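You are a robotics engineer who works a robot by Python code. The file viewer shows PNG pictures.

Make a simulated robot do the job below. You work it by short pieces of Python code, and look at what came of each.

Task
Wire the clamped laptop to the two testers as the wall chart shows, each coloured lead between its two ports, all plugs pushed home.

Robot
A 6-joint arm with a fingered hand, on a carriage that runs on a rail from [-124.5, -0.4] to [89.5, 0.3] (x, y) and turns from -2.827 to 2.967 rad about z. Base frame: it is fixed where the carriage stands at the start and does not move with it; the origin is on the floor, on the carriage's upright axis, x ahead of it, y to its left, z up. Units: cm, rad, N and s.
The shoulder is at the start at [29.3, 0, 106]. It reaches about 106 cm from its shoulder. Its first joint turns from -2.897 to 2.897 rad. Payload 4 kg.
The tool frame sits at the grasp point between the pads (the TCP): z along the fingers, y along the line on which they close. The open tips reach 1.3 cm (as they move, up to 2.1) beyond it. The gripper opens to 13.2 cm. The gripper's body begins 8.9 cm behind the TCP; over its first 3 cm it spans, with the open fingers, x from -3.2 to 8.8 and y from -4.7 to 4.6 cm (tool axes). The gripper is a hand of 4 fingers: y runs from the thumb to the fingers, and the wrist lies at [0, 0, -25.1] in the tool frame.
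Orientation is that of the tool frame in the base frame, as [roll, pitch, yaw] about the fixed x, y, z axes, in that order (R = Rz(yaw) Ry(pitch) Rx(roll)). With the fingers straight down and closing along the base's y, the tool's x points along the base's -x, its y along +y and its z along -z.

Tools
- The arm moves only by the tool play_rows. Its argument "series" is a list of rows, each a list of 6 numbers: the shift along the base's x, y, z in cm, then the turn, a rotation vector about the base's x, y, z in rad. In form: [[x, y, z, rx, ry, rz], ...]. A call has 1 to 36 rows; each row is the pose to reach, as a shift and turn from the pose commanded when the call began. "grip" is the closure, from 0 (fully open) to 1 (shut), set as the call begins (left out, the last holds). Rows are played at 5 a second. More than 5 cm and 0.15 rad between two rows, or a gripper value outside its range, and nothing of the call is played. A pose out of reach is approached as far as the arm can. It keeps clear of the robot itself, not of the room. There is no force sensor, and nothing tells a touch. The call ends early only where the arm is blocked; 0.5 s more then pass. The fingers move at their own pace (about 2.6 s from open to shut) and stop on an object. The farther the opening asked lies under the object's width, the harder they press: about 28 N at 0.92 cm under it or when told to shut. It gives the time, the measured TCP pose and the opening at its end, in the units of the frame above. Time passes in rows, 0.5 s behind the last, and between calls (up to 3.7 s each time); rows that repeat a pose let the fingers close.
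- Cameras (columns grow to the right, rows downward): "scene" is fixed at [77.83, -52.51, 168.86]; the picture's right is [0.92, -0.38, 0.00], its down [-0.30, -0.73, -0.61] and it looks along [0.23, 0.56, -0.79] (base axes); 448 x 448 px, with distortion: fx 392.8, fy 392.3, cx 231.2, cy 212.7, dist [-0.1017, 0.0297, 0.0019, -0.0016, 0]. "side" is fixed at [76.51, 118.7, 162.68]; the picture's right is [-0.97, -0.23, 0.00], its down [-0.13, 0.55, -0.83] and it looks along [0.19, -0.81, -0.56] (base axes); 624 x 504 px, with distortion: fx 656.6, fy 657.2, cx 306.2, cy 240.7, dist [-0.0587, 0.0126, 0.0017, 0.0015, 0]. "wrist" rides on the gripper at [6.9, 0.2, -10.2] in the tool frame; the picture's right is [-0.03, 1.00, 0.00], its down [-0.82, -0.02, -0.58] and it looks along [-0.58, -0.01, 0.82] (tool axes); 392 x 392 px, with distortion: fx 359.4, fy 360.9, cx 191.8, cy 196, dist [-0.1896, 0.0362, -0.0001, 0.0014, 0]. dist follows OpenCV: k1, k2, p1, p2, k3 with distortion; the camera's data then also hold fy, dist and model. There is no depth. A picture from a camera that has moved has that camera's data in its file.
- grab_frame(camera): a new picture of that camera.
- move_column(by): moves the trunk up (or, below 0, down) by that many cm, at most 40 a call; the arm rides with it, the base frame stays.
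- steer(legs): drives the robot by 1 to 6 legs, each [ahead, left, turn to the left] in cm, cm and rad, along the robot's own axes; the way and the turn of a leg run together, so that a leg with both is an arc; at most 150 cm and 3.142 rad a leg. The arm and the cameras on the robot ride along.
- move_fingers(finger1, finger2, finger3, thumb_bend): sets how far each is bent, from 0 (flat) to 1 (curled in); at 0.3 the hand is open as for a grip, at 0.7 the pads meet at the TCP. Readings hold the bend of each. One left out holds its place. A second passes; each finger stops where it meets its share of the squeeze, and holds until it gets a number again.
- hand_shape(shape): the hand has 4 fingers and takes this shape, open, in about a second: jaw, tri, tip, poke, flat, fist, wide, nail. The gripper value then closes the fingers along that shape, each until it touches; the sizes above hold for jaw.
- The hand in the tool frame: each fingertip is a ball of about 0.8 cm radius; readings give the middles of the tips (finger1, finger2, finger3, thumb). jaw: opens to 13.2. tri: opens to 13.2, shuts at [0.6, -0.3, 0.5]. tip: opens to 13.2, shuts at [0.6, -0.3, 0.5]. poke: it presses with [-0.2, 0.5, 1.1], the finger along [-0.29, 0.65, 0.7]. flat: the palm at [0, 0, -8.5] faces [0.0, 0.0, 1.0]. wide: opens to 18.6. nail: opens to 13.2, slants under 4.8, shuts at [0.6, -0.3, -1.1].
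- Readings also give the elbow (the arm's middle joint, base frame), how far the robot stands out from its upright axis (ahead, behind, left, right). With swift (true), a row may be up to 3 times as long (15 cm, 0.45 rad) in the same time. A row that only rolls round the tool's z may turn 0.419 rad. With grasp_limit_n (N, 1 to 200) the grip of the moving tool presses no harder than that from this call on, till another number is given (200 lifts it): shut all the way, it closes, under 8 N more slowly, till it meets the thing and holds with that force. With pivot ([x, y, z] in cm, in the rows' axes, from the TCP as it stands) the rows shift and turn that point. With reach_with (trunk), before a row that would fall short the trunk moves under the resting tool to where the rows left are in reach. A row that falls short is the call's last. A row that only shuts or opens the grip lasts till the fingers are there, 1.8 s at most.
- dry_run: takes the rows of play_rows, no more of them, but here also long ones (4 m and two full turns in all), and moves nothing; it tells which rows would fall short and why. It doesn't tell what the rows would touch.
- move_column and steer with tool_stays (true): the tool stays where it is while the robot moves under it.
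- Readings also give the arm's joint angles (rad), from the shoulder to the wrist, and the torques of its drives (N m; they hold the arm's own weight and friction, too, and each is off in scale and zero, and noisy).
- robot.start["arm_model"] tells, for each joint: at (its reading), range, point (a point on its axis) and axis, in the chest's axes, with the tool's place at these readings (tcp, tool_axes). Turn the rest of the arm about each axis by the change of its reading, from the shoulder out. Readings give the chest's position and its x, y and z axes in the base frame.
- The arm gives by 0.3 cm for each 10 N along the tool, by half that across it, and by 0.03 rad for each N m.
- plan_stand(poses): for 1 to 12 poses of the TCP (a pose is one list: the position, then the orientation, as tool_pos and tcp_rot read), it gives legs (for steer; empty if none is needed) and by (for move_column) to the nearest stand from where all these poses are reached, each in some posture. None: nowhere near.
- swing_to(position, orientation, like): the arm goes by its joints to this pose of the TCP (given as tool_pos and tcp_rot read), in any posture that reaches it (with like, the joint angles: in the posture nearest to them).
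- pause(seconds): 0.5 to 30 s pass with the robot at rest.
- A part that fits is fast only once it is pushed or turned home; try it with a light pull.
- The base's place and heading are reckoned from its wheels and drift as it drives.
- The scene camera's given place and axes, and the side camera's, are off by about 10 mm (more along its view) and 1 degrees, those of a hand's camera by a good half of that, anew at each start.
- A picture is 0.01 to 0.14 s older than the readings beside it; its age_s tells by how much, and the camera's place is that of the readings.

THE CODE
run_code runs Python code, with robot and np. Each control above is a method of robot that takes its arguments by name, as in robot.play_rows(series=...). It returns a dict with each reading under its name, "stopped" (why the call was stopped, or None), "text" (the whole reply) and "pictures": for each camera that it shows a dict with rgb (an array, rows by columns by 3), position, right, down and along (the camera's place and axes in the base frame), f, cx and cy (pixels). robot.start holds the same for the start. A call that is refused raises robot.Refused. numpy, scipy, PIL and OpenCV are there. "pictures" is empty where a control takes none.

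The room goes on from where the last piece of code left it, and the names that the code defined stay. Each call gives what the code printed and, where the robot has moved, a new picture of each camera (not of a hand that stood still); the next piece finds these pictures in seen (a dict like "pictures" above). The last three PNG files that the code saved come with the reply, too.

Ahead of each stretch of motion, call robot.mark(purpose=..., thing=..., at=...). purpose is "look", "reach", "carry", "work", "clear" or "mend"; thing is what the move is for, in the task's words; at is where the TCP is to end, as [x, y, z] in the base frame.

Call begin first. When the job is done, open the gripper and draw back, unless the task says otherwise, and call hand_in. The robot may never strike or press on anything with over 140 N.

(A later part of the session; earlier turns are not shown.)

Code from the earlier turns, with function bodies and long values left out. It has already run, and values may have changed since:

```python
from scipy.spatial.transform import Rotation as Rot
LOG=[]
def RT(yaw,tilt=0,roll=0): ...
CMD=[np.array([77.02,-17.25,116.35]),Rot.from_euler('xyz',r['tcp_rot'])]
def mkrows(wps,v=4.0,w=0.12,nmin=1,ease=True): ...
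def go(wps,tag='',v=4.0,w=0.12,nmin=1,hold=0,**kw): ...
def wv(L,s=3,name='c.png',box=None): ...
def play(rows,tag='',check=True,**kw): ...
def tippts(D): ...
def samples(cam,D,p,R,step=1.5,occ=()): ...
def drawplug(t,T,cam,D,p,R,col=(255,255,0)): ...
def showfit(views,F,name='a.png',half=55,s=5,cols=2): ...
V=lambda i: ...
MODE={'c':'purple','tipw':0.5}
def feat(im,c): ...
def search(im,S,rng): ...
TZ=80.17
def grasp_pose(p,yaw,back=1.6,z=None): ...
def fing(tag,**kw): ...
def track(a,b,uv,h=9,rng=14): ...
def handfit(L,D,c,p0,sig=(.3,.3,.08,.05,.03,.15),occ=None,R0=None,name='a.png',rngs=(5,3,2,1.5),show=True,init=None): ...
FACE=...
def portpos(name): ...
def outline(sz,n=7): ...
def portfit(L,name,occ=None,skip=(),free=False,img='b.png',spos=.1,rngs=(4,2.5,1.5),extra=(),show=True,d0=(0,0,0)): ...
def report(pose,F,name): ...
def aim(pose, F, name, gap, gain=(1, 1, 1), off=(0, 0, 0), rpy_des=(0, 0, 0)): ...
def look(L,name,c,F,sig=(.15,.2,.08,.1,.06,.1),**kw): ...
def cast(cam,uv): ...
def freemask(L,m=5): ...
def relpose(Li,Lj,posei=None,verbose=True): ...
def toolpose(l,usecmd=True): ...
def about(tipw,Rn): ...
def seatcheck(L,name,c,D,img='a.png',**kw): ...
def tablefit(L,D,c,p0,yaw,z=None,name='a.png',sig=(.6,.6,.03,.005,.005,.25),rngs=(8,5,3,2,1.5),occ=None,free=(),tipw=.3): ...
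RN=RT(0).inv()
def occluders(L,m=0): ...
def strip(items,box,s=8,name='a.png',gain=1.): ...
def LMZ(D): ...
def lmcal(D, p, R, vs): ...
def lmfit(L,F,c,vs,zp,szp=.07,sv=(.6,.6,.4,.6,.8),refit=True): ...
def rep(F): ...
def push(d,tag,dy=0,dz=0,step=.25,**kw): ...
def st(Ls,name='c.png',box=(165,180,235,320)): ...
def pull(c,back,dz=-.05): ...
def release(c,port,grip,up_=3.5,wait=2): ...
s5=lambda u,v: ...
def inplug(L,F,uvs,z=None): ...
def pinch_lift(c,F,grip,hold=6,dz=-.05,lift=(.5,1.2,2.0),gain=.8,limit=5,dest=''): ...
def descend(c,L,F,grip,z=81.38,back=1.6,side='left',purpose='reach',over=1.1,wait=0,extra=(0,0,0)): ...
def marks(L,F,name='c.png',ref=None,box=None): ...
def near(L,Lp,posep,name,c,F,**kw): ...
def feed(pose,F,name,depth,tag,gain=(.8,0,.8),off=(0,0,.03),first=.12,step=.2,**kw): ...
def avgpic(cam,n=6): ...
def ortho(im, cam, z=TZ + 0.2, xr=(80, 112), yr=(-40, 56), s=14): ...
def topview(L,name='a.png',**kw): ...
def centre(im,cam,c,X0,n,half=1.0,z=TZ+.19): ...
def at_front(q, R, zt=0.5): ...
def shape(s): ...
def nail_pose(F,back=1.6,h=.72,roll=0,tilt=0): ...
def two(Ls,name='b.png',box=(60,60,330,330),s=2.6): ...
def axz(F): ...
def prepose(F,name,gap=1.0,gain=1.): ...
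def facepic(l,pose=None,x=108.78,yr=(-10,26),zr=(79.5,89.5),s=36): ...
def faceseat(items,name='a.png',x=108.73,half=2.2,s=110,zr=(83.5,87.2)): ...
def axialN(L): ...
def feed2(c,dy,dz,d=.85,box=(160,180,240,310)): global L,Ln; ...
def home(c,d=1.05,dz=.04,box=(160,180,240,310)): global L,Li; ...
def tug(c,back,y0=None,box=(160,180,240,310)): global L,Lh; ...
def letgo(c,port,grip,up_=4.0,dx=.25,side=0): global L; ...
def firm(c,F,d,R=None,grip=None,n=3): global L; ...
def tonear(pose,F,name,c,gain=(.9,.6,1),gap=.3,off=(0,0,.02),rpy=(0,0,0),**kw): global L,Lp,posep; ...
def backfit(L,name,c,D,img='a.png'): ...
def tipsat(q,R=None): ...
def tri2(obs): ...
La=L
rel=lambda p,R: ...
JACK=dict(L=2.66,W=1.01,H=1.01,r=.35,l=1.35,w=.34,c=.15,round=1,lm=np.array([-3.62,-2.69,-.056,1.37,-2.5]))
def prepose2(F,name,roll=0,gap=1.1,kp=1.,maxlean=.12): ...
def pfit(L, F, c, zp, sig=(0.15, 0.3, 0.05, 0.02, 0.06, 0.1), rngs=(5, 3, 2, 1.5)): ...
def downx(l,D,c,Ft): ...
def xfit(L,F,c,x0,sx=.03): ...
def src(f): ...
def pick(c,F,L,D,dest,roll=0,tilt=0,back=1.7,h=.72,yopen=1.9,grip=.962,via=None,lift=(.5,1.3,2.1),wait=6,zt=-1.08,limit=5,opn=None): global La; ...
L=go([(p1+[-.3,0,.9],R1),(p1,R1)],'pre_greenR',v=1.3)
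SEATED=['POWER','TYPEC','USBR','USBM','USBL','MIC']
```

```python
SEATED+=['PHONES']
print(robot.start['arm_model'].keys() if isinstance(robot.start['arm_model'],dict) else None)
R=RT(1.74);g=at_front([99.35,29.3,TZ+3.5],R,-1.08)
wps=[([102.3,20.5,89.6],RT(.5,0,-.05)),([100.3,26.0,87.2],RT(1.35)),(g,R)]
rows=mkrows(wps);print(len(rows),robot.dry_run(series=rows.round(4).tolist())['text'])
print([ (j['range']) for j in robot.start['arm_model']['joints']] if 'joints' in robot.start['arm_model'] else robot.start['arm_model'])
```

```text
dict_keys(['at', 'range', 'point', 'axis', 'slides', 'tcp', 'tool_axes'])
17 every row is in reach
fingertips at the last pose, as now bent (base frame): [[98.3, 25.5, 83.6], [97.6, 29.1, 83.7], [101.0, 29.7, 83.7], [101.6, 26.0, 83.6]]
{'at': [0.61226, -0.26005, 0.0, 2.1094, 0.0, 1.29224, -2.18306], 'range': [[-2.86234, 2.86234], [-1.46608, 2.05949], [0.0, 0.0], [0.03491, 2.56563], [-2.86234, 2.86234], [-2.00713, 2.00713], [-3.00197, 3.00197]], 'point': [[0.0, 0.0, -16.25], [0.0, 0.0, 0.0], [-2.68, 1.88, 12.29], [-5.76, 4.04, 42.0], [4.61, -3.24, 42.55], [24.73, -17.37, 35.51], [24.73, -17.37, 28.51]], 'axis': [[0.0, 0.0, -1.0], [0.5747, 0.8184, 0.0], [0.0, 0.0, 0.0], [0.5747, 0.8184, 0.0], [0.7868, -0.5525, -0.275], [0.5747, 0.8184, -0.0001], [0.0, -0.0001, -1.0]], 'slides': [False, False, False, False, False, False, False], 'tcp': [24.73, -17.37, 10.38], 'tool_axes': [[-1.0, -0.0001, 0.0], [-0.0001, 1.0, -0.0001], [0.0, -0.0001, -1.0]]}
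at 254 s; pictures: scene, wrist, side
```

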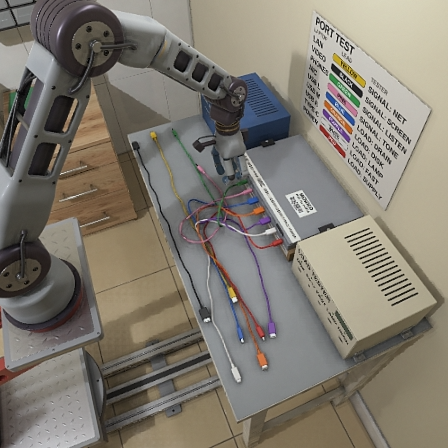

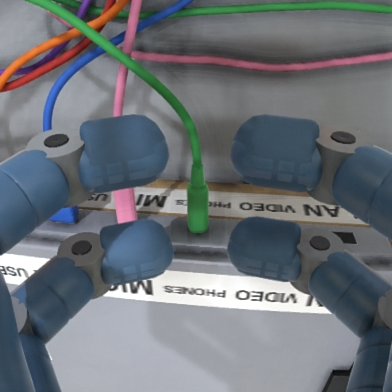

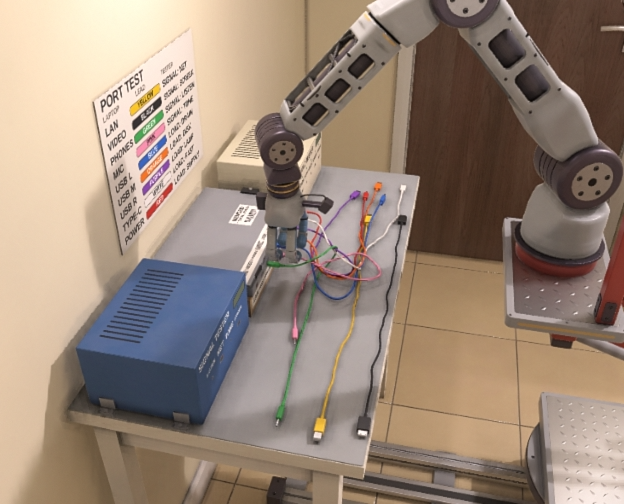

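```python
robot.mark(purpose='reach',thing='pink lead, free plug',at=(g+[0,0,-2.6]).tolist());MODE['tipw']=.3
L=go(wps,'hover_pinkL',grip=.87,grasp_limit_n=200)
Ft=tablefit(L,JACK,'pink',[99.05,31.0],1.74);wv(L)
```

```text
{'stopped': None, 'time': 257.8, 'tool_pos': [99.62, 27.6, 82.6], 'tcp_rot': [3.137, -0.003, -1.403], 'width': 1.7, 'bend': [0.7, 0.7, 0.7, 0.55], 'fingertips': [[1.79, 1.72, -0.98], [-1.81, 1.73, -0.98], [-1.78, -1.71, -1.1], [1.93, -1.67, -1.01]], 'joint angles': [-0.525, 0.689, 0.0, 1.84, -0.002, 0.618, -2.784], 'joint torques': [-0.3, -21.6, -0.08, -8.83, 0.02, -0.16, 0.07]}
cmd [99.653 27.526 82.59 ] meas-cmd [-0.033  0.074  0.01 ] [-0.004, 0.004, -0.001] log 120
{'L': 2.66, 'W': 1.01, 'H': 1.01, 'r': 0.35, 'l': 1.35, 'w': 0.34, 'c': 0.15, 'round': 1.0} p [99.122 30.783 80.685] rpy [-0.     0.001  1.787] sd [0.045 0.01  0.03  0.005 0.005 0.008] rms 0.21
at 258 s; pictures: scene, wrist, side, a.png, c.png
```

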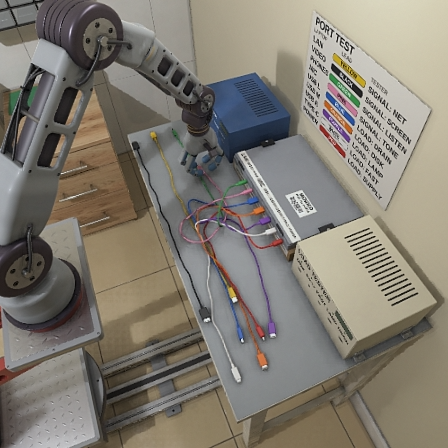

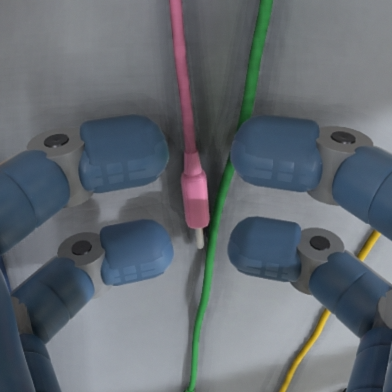

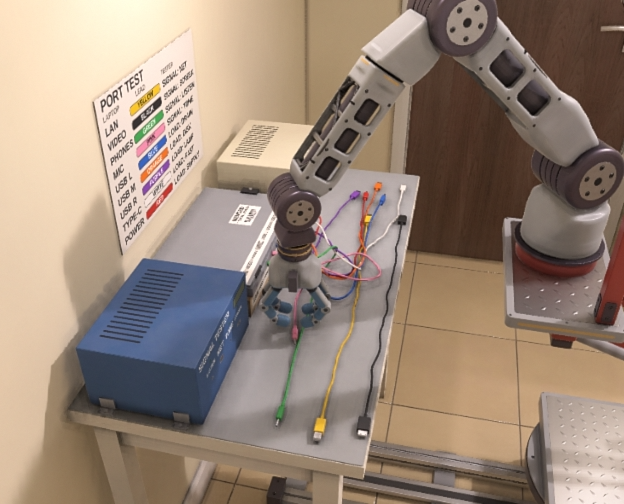

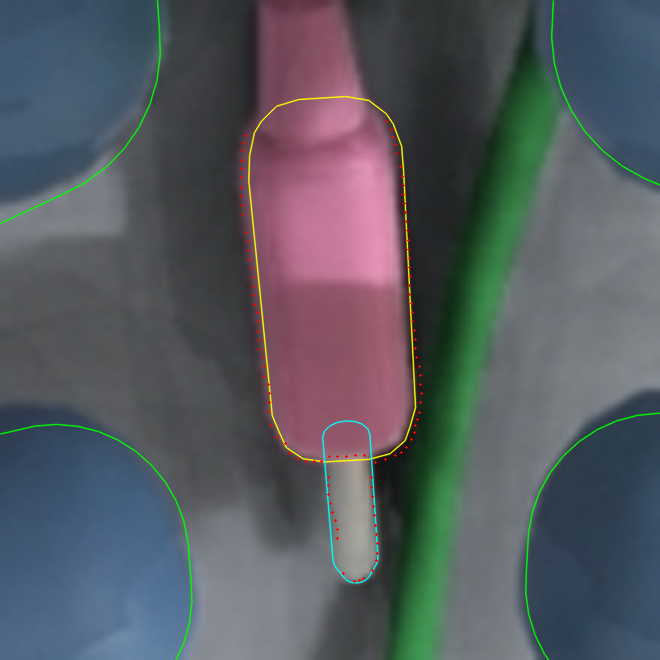

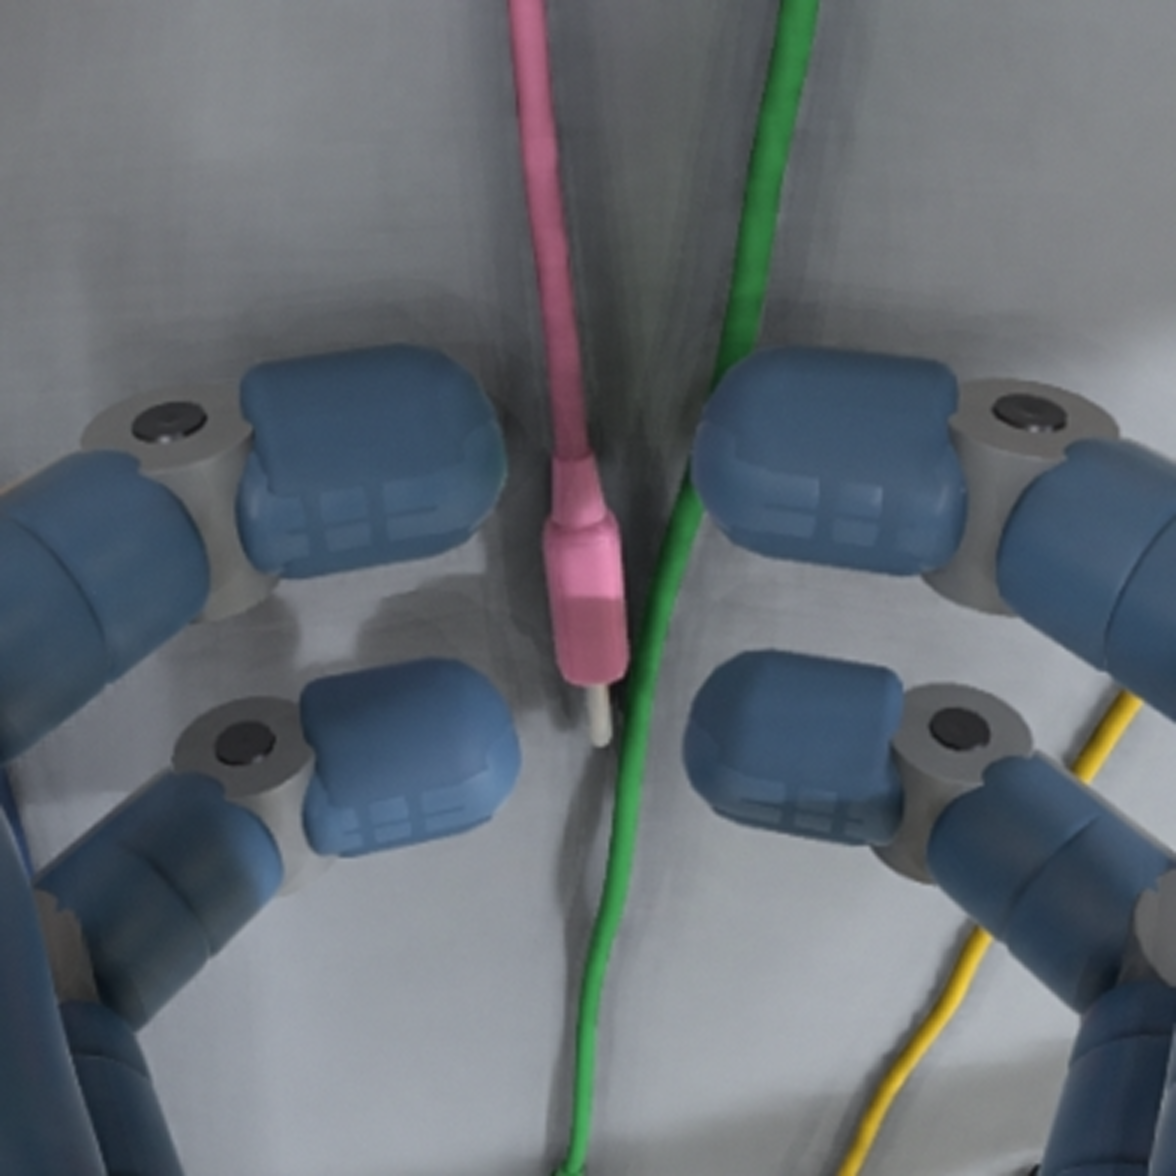

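```python
Ft_p=Ft
L,F=pick('pink',Ft,L,JACK,'TONE',roll=.2,yopen=1.72,grip=.975,back=1.75)
```

```text
{'stopped': None, 'time': 259.2, 'tool_pos': [99.59, 27.34, 80.18], 'tcp_rot': [2.941, 0.002, -1.352], 'width': 1.7, 'bend': [0.7, 0.7, 0.7, 0.55], 'fingertips': [[1.79, 1.72, -0.98], [-1.81, 1.73, -0.98], [-1.78, -1.71, -1.1], [1.93, -1.67, -1.01]], 'joint angles': [-0.496, 0.812, 0.0, 1.679, 0.075, 0.846, -2.922], 'joint torques': [-0.16, -23.07, -0.4, -8.94, 0.08, 0.06, 0.07]}
cmd [99.677 27.235 80.146] meas-cmd [-0.087  0.105  0.034] [0.002, 0.001, 0.003] log 121
{'stopped': None, 'time': 262.3, 'tool_pos': [99.68, 27.16, 82.18], 'tcp_rot': [2.942, 0.002, -1.352], 'width': 0.41, 'bend': [0.75, 0.73, 0.74, 0.6], 'fingertips': [[1.76, 0.75, -1.16], [-1.83, 0.99, -1.08], [-1.84, -0.97, -1.08], [1.82, -0.89, -1.08]], 'joint angles': [-0.494, 0.775, 0.0, 1.681, 0.073, 0.881, -2.918], 'joint torques': [-0.32, -22.64, -0.09, -9.82, 0.05, 0.17, 0.0]}
cmd [99.677 27.235 82.246] meas-cmd [ 0.003 -0.075 -0.066] [0.002, 0.0, 0.003] log 122
in hand p [-3.465  0.02  -0.433] rpy(level hand) [-0.204 -0.023  0.017] sd [0.164 0.037 0.136 0.117 0.083 0.02 ] rms 0.14
axis z -0.395080689598468
at 262 s; pictures: scene, wrist, side, b.png, a.png
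```

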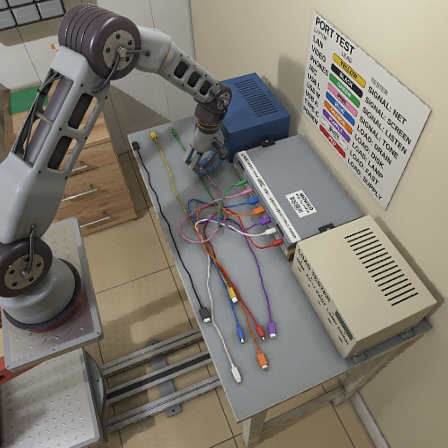

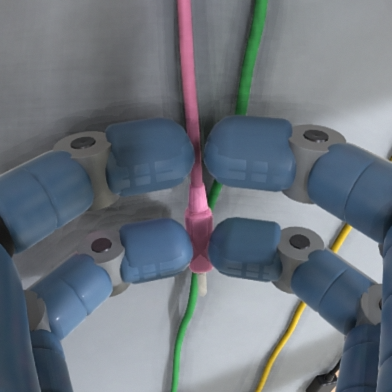

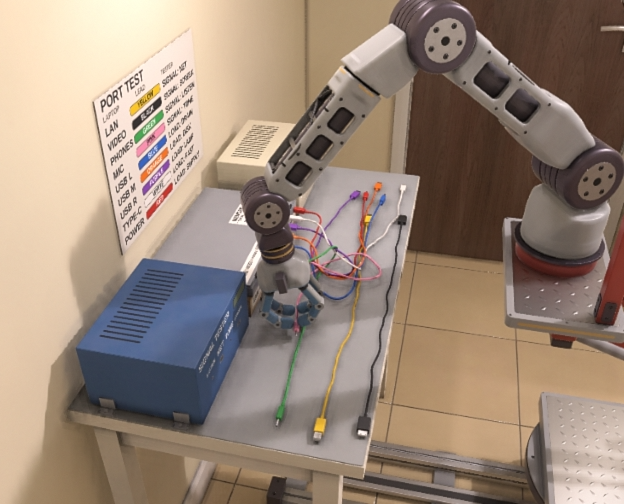

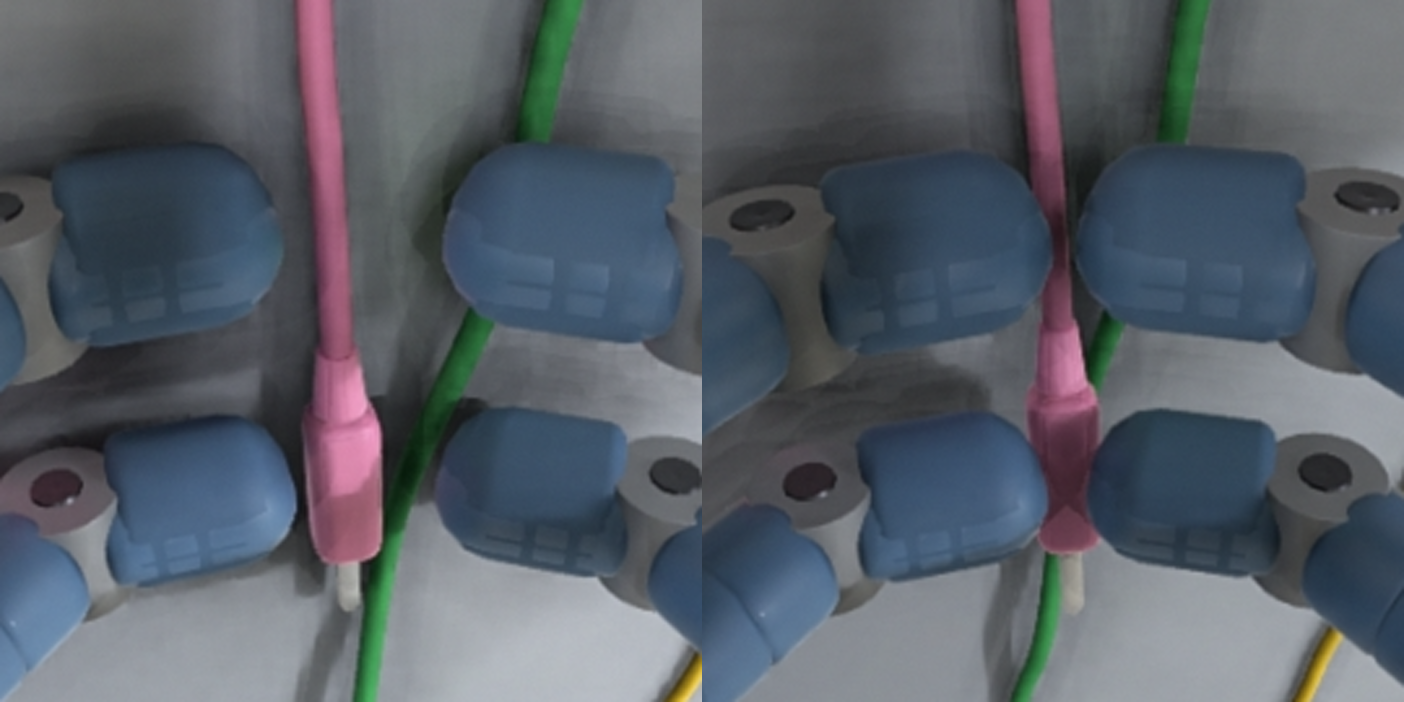

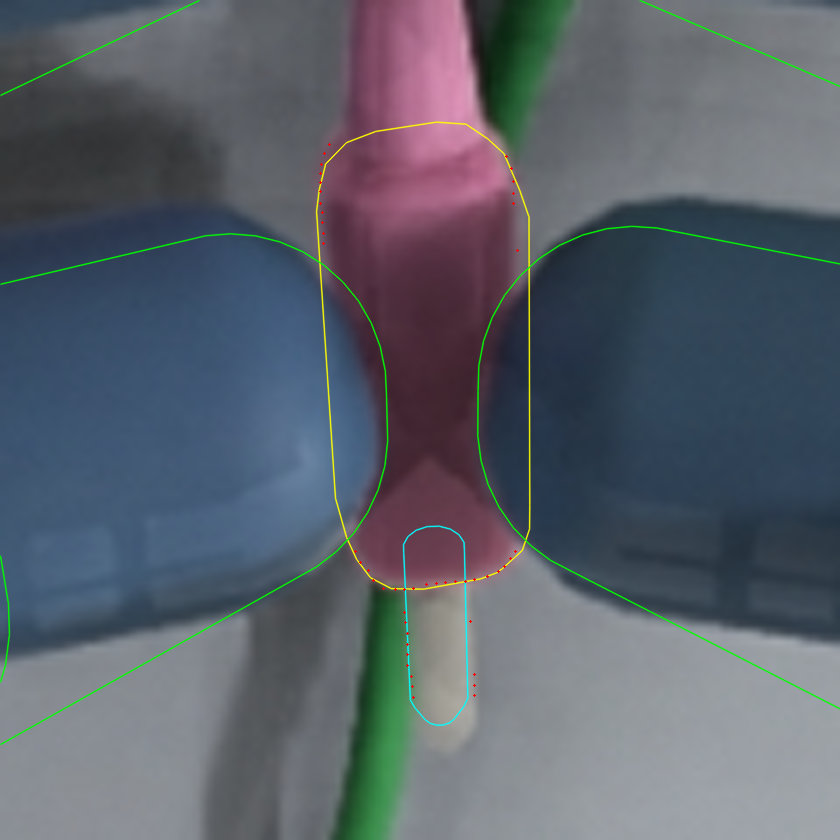

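```python
qx=downx(La,JACK,'pink',Ft_p)
F=handfit(L,JACK,'pink',[qx[0],0,-.5],sig=(.05,.2,.15,.03,.15,.1),occ=occluders(L),R0=RN*Rot.from_euler('xyz',[0,-.1,.03]));print(axz(F))
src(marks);marks(L,F,ref=LOG[113])
```

```text
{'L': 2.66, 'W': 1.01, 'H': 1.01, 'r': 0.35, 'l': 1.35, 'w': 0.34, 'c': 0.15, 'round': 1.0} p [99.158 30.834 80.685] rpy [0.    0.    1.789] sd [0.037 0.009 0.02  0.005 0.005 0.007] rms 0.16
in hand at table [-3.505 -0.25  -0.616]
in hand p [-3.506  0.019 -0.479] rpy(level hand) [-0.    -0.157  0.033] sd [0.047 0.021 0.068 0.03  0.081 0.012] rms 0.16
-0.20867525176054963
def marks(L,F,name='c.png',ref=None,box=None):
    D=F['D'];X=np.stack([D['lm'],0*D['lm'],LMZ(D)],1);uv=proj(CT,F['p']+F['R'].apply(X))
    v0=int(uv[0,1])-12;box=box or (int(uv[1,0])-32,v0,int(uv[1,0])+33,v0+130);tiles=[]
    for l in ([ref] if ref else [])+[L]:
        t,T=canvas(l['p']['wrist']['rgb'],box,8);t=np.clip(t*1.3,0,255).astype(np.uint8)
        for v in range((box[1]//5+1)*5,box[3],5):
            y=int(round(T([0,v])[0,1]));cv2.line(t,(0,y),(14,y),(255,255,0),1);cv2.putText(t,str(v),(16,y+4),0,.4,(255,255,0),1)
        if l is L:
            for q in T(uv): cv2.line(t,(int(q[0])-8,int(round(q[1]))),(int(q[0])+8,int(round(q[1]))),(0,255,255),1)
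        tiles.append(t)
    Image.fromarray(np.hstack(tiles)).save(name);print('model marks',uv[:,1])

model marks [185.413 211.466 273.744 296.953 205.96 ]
at 262 s; pictures: b.png, a.png, c.png
```

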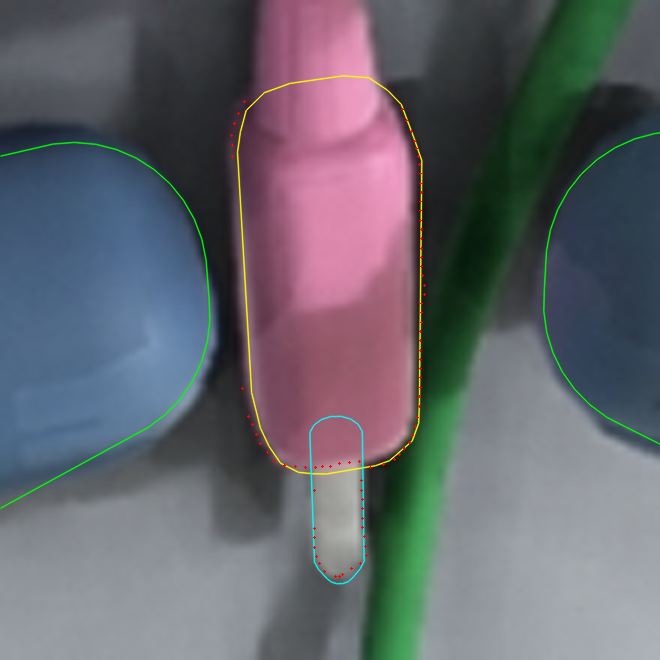

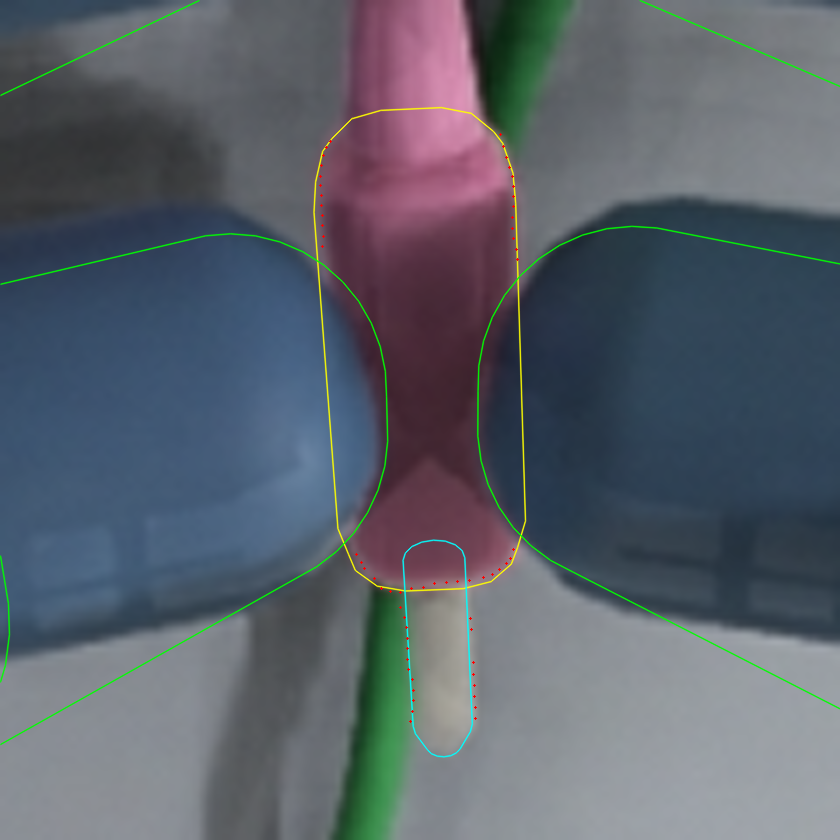

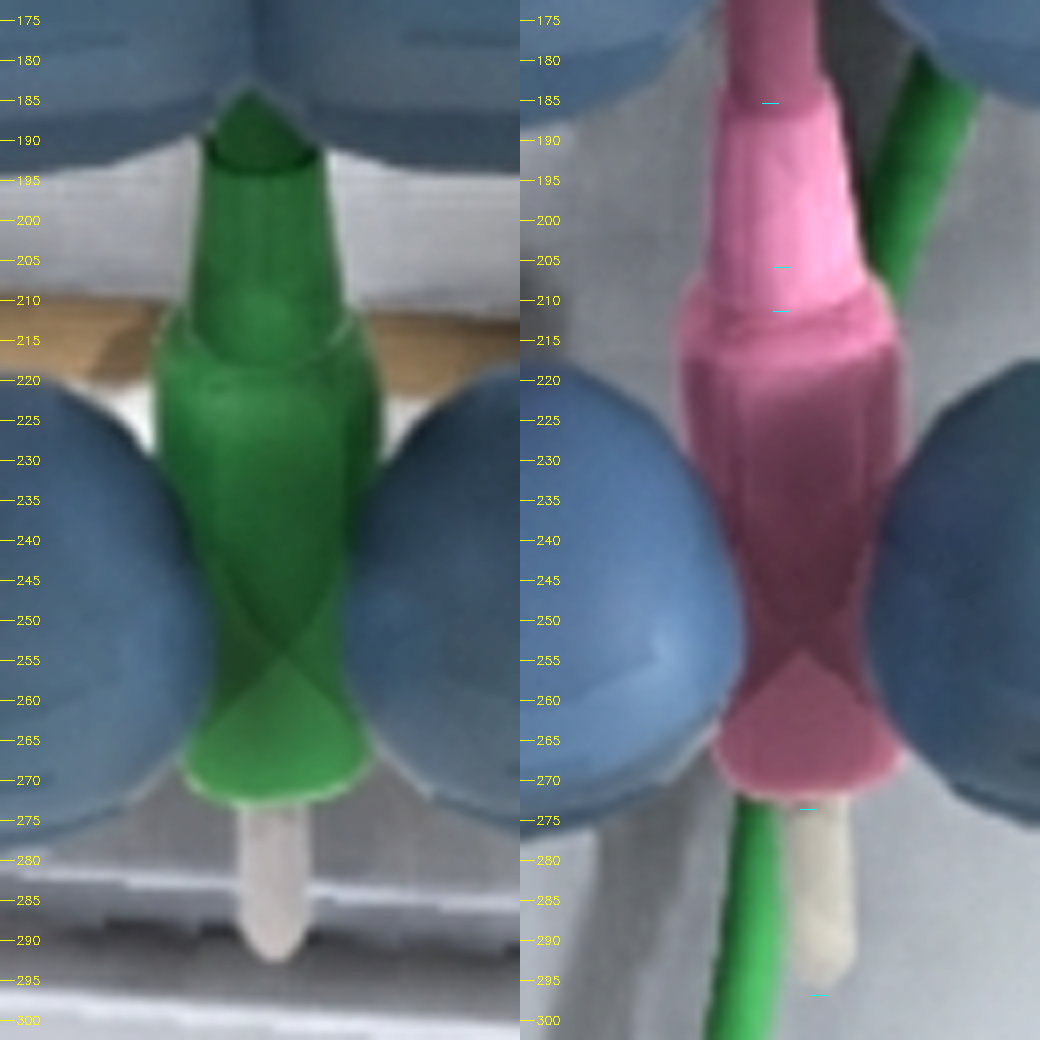

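```python
robot.mark(purpose='mend',thing='level the pink plug in the grip',at=(CMD[0]+[0,0,-2.0]).tolist())
Lq=L;L=play([[0,0,-.9,0,0,0],[0,0,-1.6,0,0,0],[0,0,-2.0,0,0,0]],'level_pink')
F1=handfit(L,JACK,'pink',[qx[0],0,-.4],sig=(.05,.2,.15,.03,.15,.1),occ=occluders(L),R0=RN*Rot.from_euler('xyz',[0,-.03,.03]));print(axz(F1));marks(L,F1,ref=Lq)
```

```text
{'stopped': None, 'time': 263.6, 'tool_pos': [99.57, 27.26, 80.43], 'tcp_rot': [2.941, 0.004, -1.352], 'width': 0.33, 'bend': [0.74, 0.73, 0.74, 0.6], 'fingertips': [[1.8, 1.03, -1.06], [-1.77, 1.08, -1.14], [-1.84, -0.97, -1.08], [1.86, -0.86, -0.95]], 'joint angles': [-0.494, 0.808, 0.0, 1.679, 0.077, 0.85, -2.925], 'joint torques': [0.19, -21.66, -0.07, -9.35, 0.1, -0.44, 0.05]}
cmd [99.677 27.235 80.246] meas-cmd [-0.107  0.025  0.184] [0.004, 0.001, 0.003] log 123
in hand p [-3.498  0.037 -0.337] rpy(level hand) [-0.001  0.022 -0.012] sd [0.047 0.011 0.05  0.029 0.028 0.009] rms 0.15
-0.3740739142589613
model marks [193.965 218.222 272.363 290.009 208.464]
at 264 s; pictures: scene, wrist, side, a.png, c.png
```

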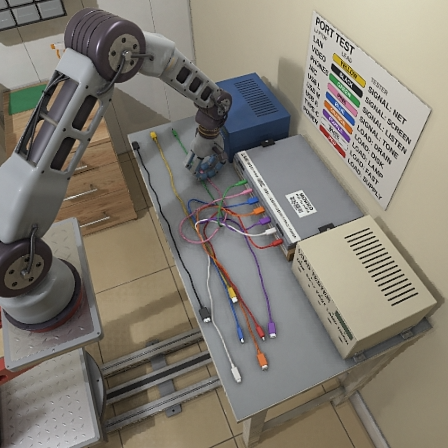

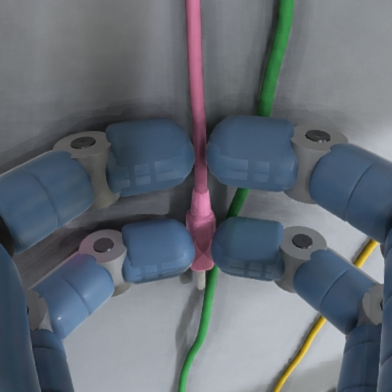

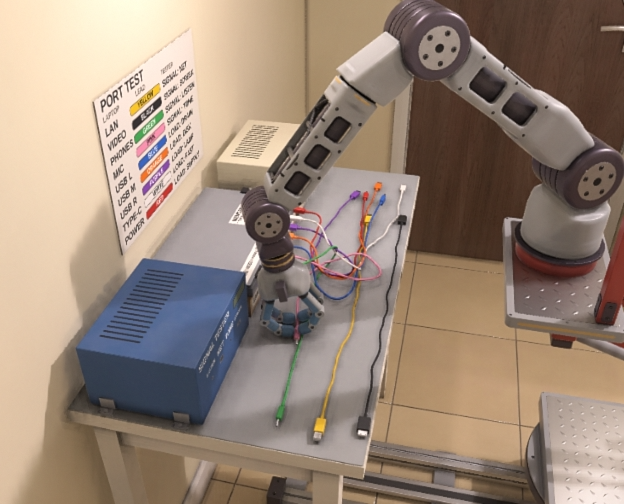

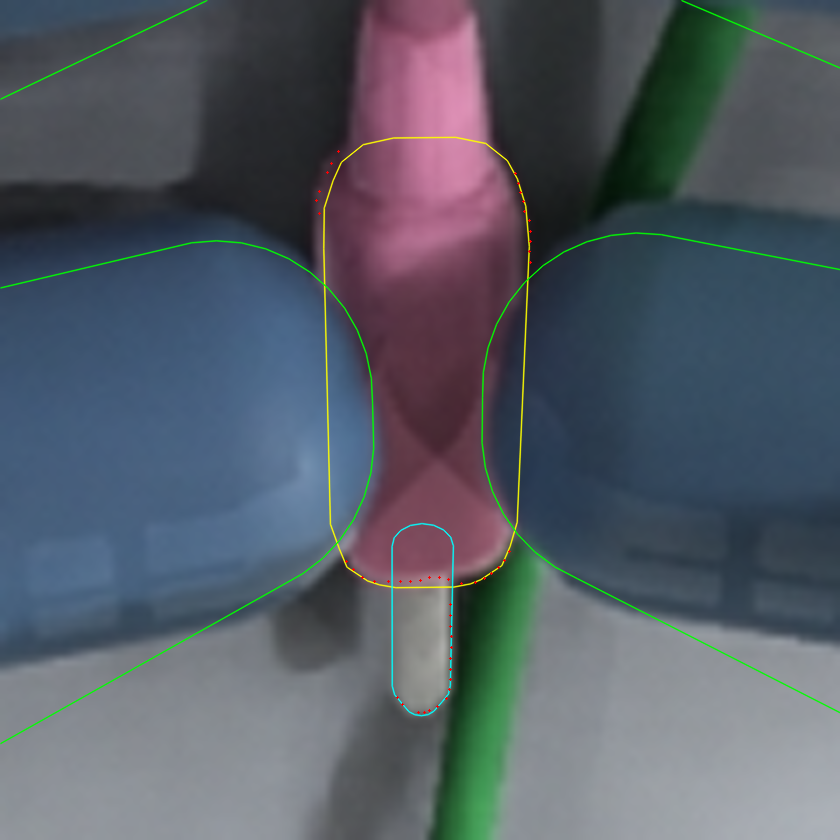

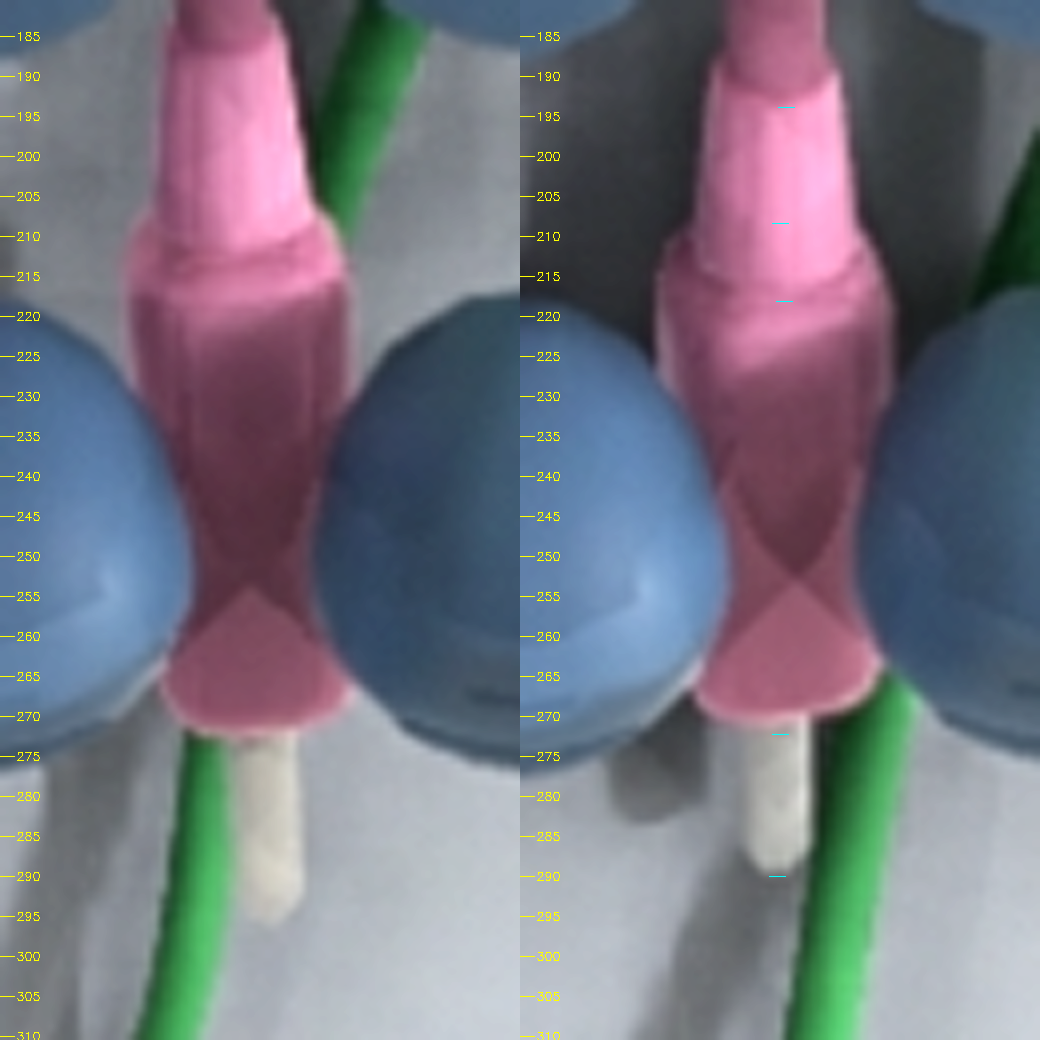

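```python
robot.mark(purpose='carry',thing='pink lead, plug to TONE',at=(portpos('TONE')[0]+[-5.9,0,-.35]).tolist())
Lq=L;L=play([[0,0,.1,0,0,0],[0,0,.15,0,0,0],[0,0,.2,0,0,0],[0,0,.8,0,0,0],[0,.1,1.6,0,0,0],[0,.3,2.4,0,0,0]],'firm_pinkL',grip=1.0,grasp_limit_n=200)
F=handfit(L,JACK,'pink',[qx[0]+.03,0,-.35],sig=(.05,.2,.15,.03,.15,.1),occ=occluders(L),R0=RN);print(axz(F));marks(L,F,ref=Lq)
```

```text
{'stopped': None, 'time': 265.3, 'tool_pos': [99.6, 27.61, 82.59], 'tcp_rot': [2.942, 0.002, -1.352], 'width': 0.13, 'bend': [0.76, 0.73, 0.74, 0.87], 'fingertips': [[1.76, 0.53, -1.26], [-1.77, 1.08, -1.14], [-1.84, -0.97, -1.08], [1.85, -0.59, -1.23]], 'joint angles': [-0.499, 0.773, 0.0, 1.674, 0.073, 0.89, -2.913], 'joint torques': [0.26, -22.99, -0.17, -9.97, 0.14, 0.2, -0.04]}
cmd [99.677 27.535 82.646] meas-cmd [-0.077  0.075 -0.056] [0.002, 0.0, 0.003] log 124
in hand p [-3.477 -0.111 -0.34 ] rpy(level hand) [-0.001  0.023 -0.053] sd [0.048 0.018 0.064 0.03  0.065 0.011] rms 0.18
-0.378546347239051
model marks [193.656 217.937 272.125 289.78  208.168]
at 265 s; pictures: scene, wrist, side, a.png, c.png
```

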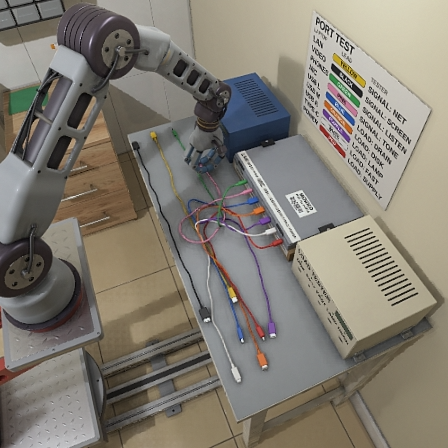

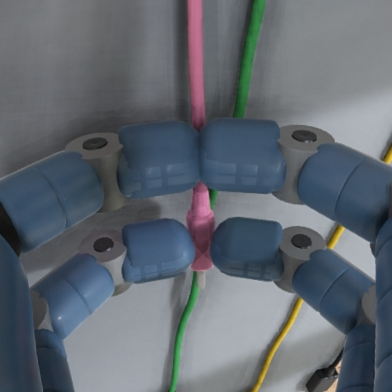

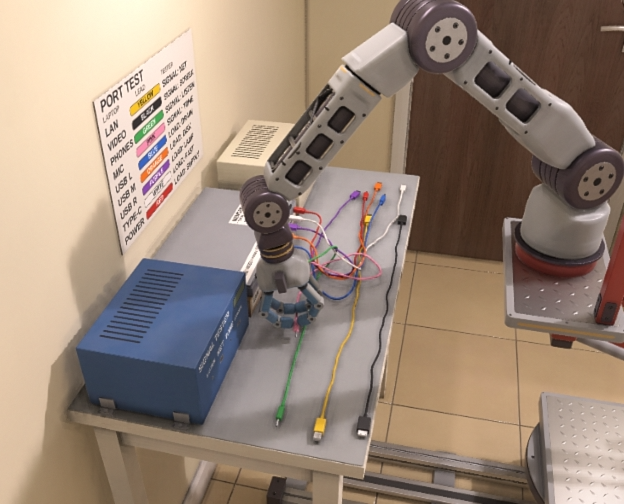

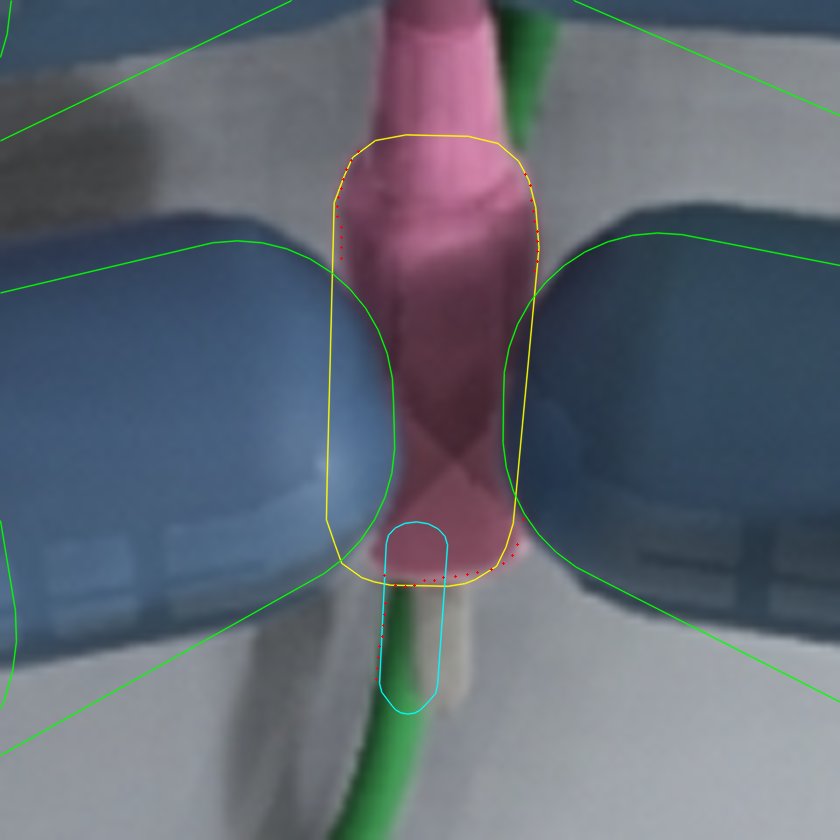

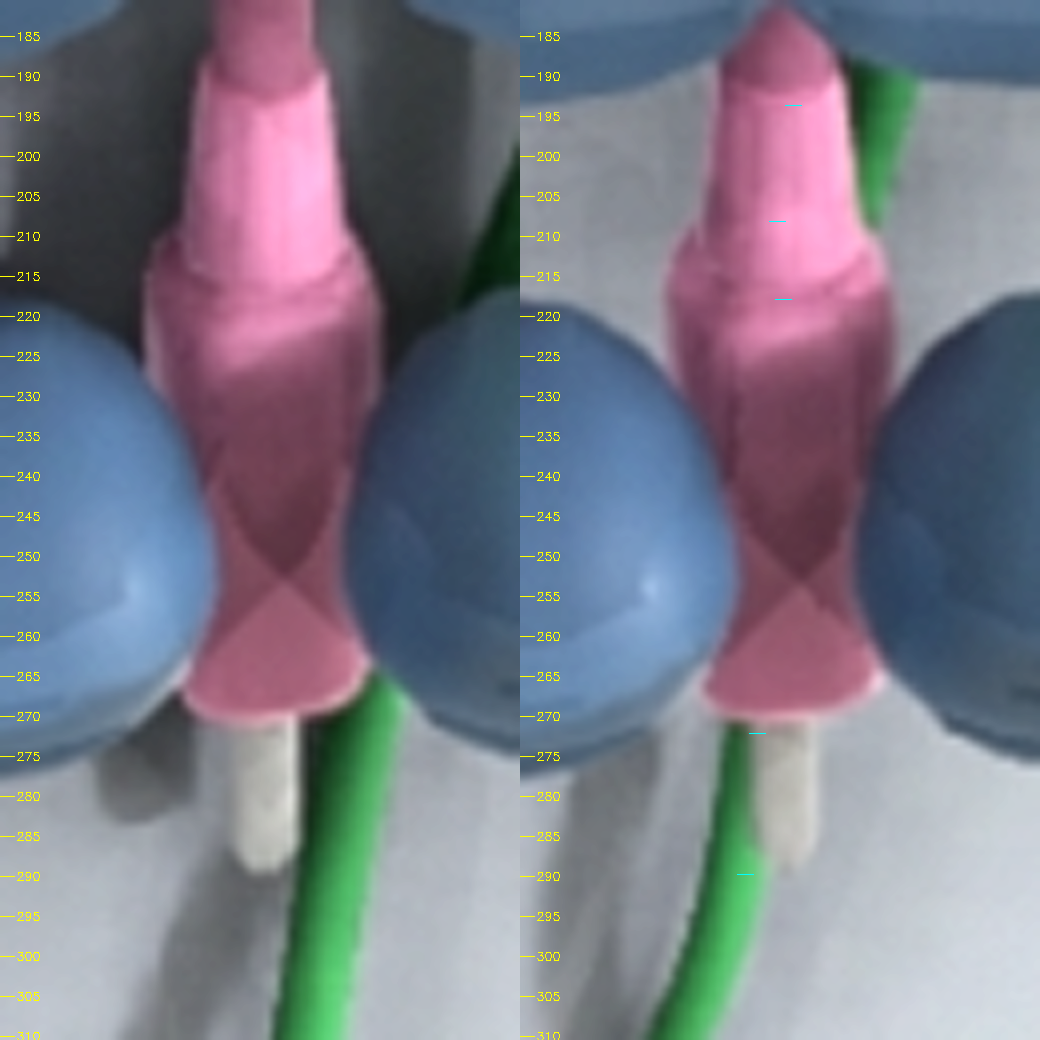

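```python
MODE['tipw']=.01
F=handfit(L,JACK,'pink',[-3.47,.03,-.3],sig=(.04,.05,.1,.03,.02,.02),occ=occluders(L),R0=RN,rngs=(2,1.5));print(axz(F))
p1,R1=prepose2(F,'TONE',roll=0,gap=1.4,maxlean=.04);print(p1,FACE)
L=go([([99.6,31.5,84.6],RT(1.3,0,.1)),([100.2,36.8,85.3],RT(.45)),([101.3,38.5,85.1],RT(.06)),(p1,R1)],'pre_pinkL',v=2.5)
MODE['tipw']=.1
pose,F=look(L,'TONE','pink',F,sig=(.04,.2,.1,.03,.05,.1),rngs=(6,4,2.5,1.5),spos=.3);wv(L)
```

```text
in hand p [-3.473  0.019 -0.295] rpy(level hand) [-0.     0.001  0.001] sd [0.038 0.033 0.048 0.03  0.02  0.015] rms 0.16
-0.29701314571521076
[102.377  38.604  85.031] {'lap': {'x': 108.73, 'z': 85.24, 'y0': -6.05, 'dy': 3.6, 'names': ['POWER', 'TYPEC', 'USBR', 'USBM', 'USBL', 'MIC', 'PHONES', 'VIDEO', 'LAN'], 'types': ['pow', 'c', 'usb', 'usb', 'usb', 'jack', 'jack', 'hdmi', 'lan']}, 'load': {'x': 108.75, 'z': 85.26, 'y0': -33.42, 'dy': 4.6, 'names': ['DRAIN', 'LAMP', 'FAST', 'SUPPLY', 'DISK'], 'types': ['usb', 'usb', 'c', 'pow', 'usb']}, 'sig': {'x': 108.6, 'z': 85.3, 'y0': 34.02, 'dy': 4.6, 'names': ['SCREEN', 'TONE', 'NET', 'LISTEN'], 'types': ['hdmi', 'jack', 'lan', 'jack']}}
{'stopped': None, 'time': 269.3, 'tool_pos': [102.38, 38.75, 85.08], 'tcp_rot': [-3.14, -0.002, -3.139], 'width': 0.0, 'bend': [0.76, 0.74, 0.74, 0.87], 'fingertips': [[1.76, 0.53, -1.26], [-1.88, 0.98, -1.14], [-1.84, -0.98, -1.02], [1.77, -0.47, -1.33]], 'joint angles': [-0.654, 0.794, 0.0, 1.525, 0.0, 0.824, -0.918], 'joint torques': [-0.4, -24.36, -0.16, -10.68, 0.04, -0.12, -0.01]}
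cmd [102.377  38.604  85.031] meas-cmd [0.003 0.146 0.049] [-0.002, 0.003, 0.003] log 125
in hand p [-3.483 -0.011 -0.345] rpy(level hand) [-0.002  0.012 -0.009] sd [0.038 0.037 0.043 0.029 0.041 0.02 ] rms 0.15
port fit: tool [102.27   38.769  85.075] shift [-0.094  0.05  -0.006] sd [0.219 0.016 0.167] rot [-0.  0.  0.] dsize [-0.003  0.   ] n 16 rms 0.11
tip - port [-1.496  0.138  0.101] plug rpy [-0.003  0.013 -0.007] body front - face -2.85
at 270 s; pictures: scene, wrist, side, a.png, b.png, c.png
```

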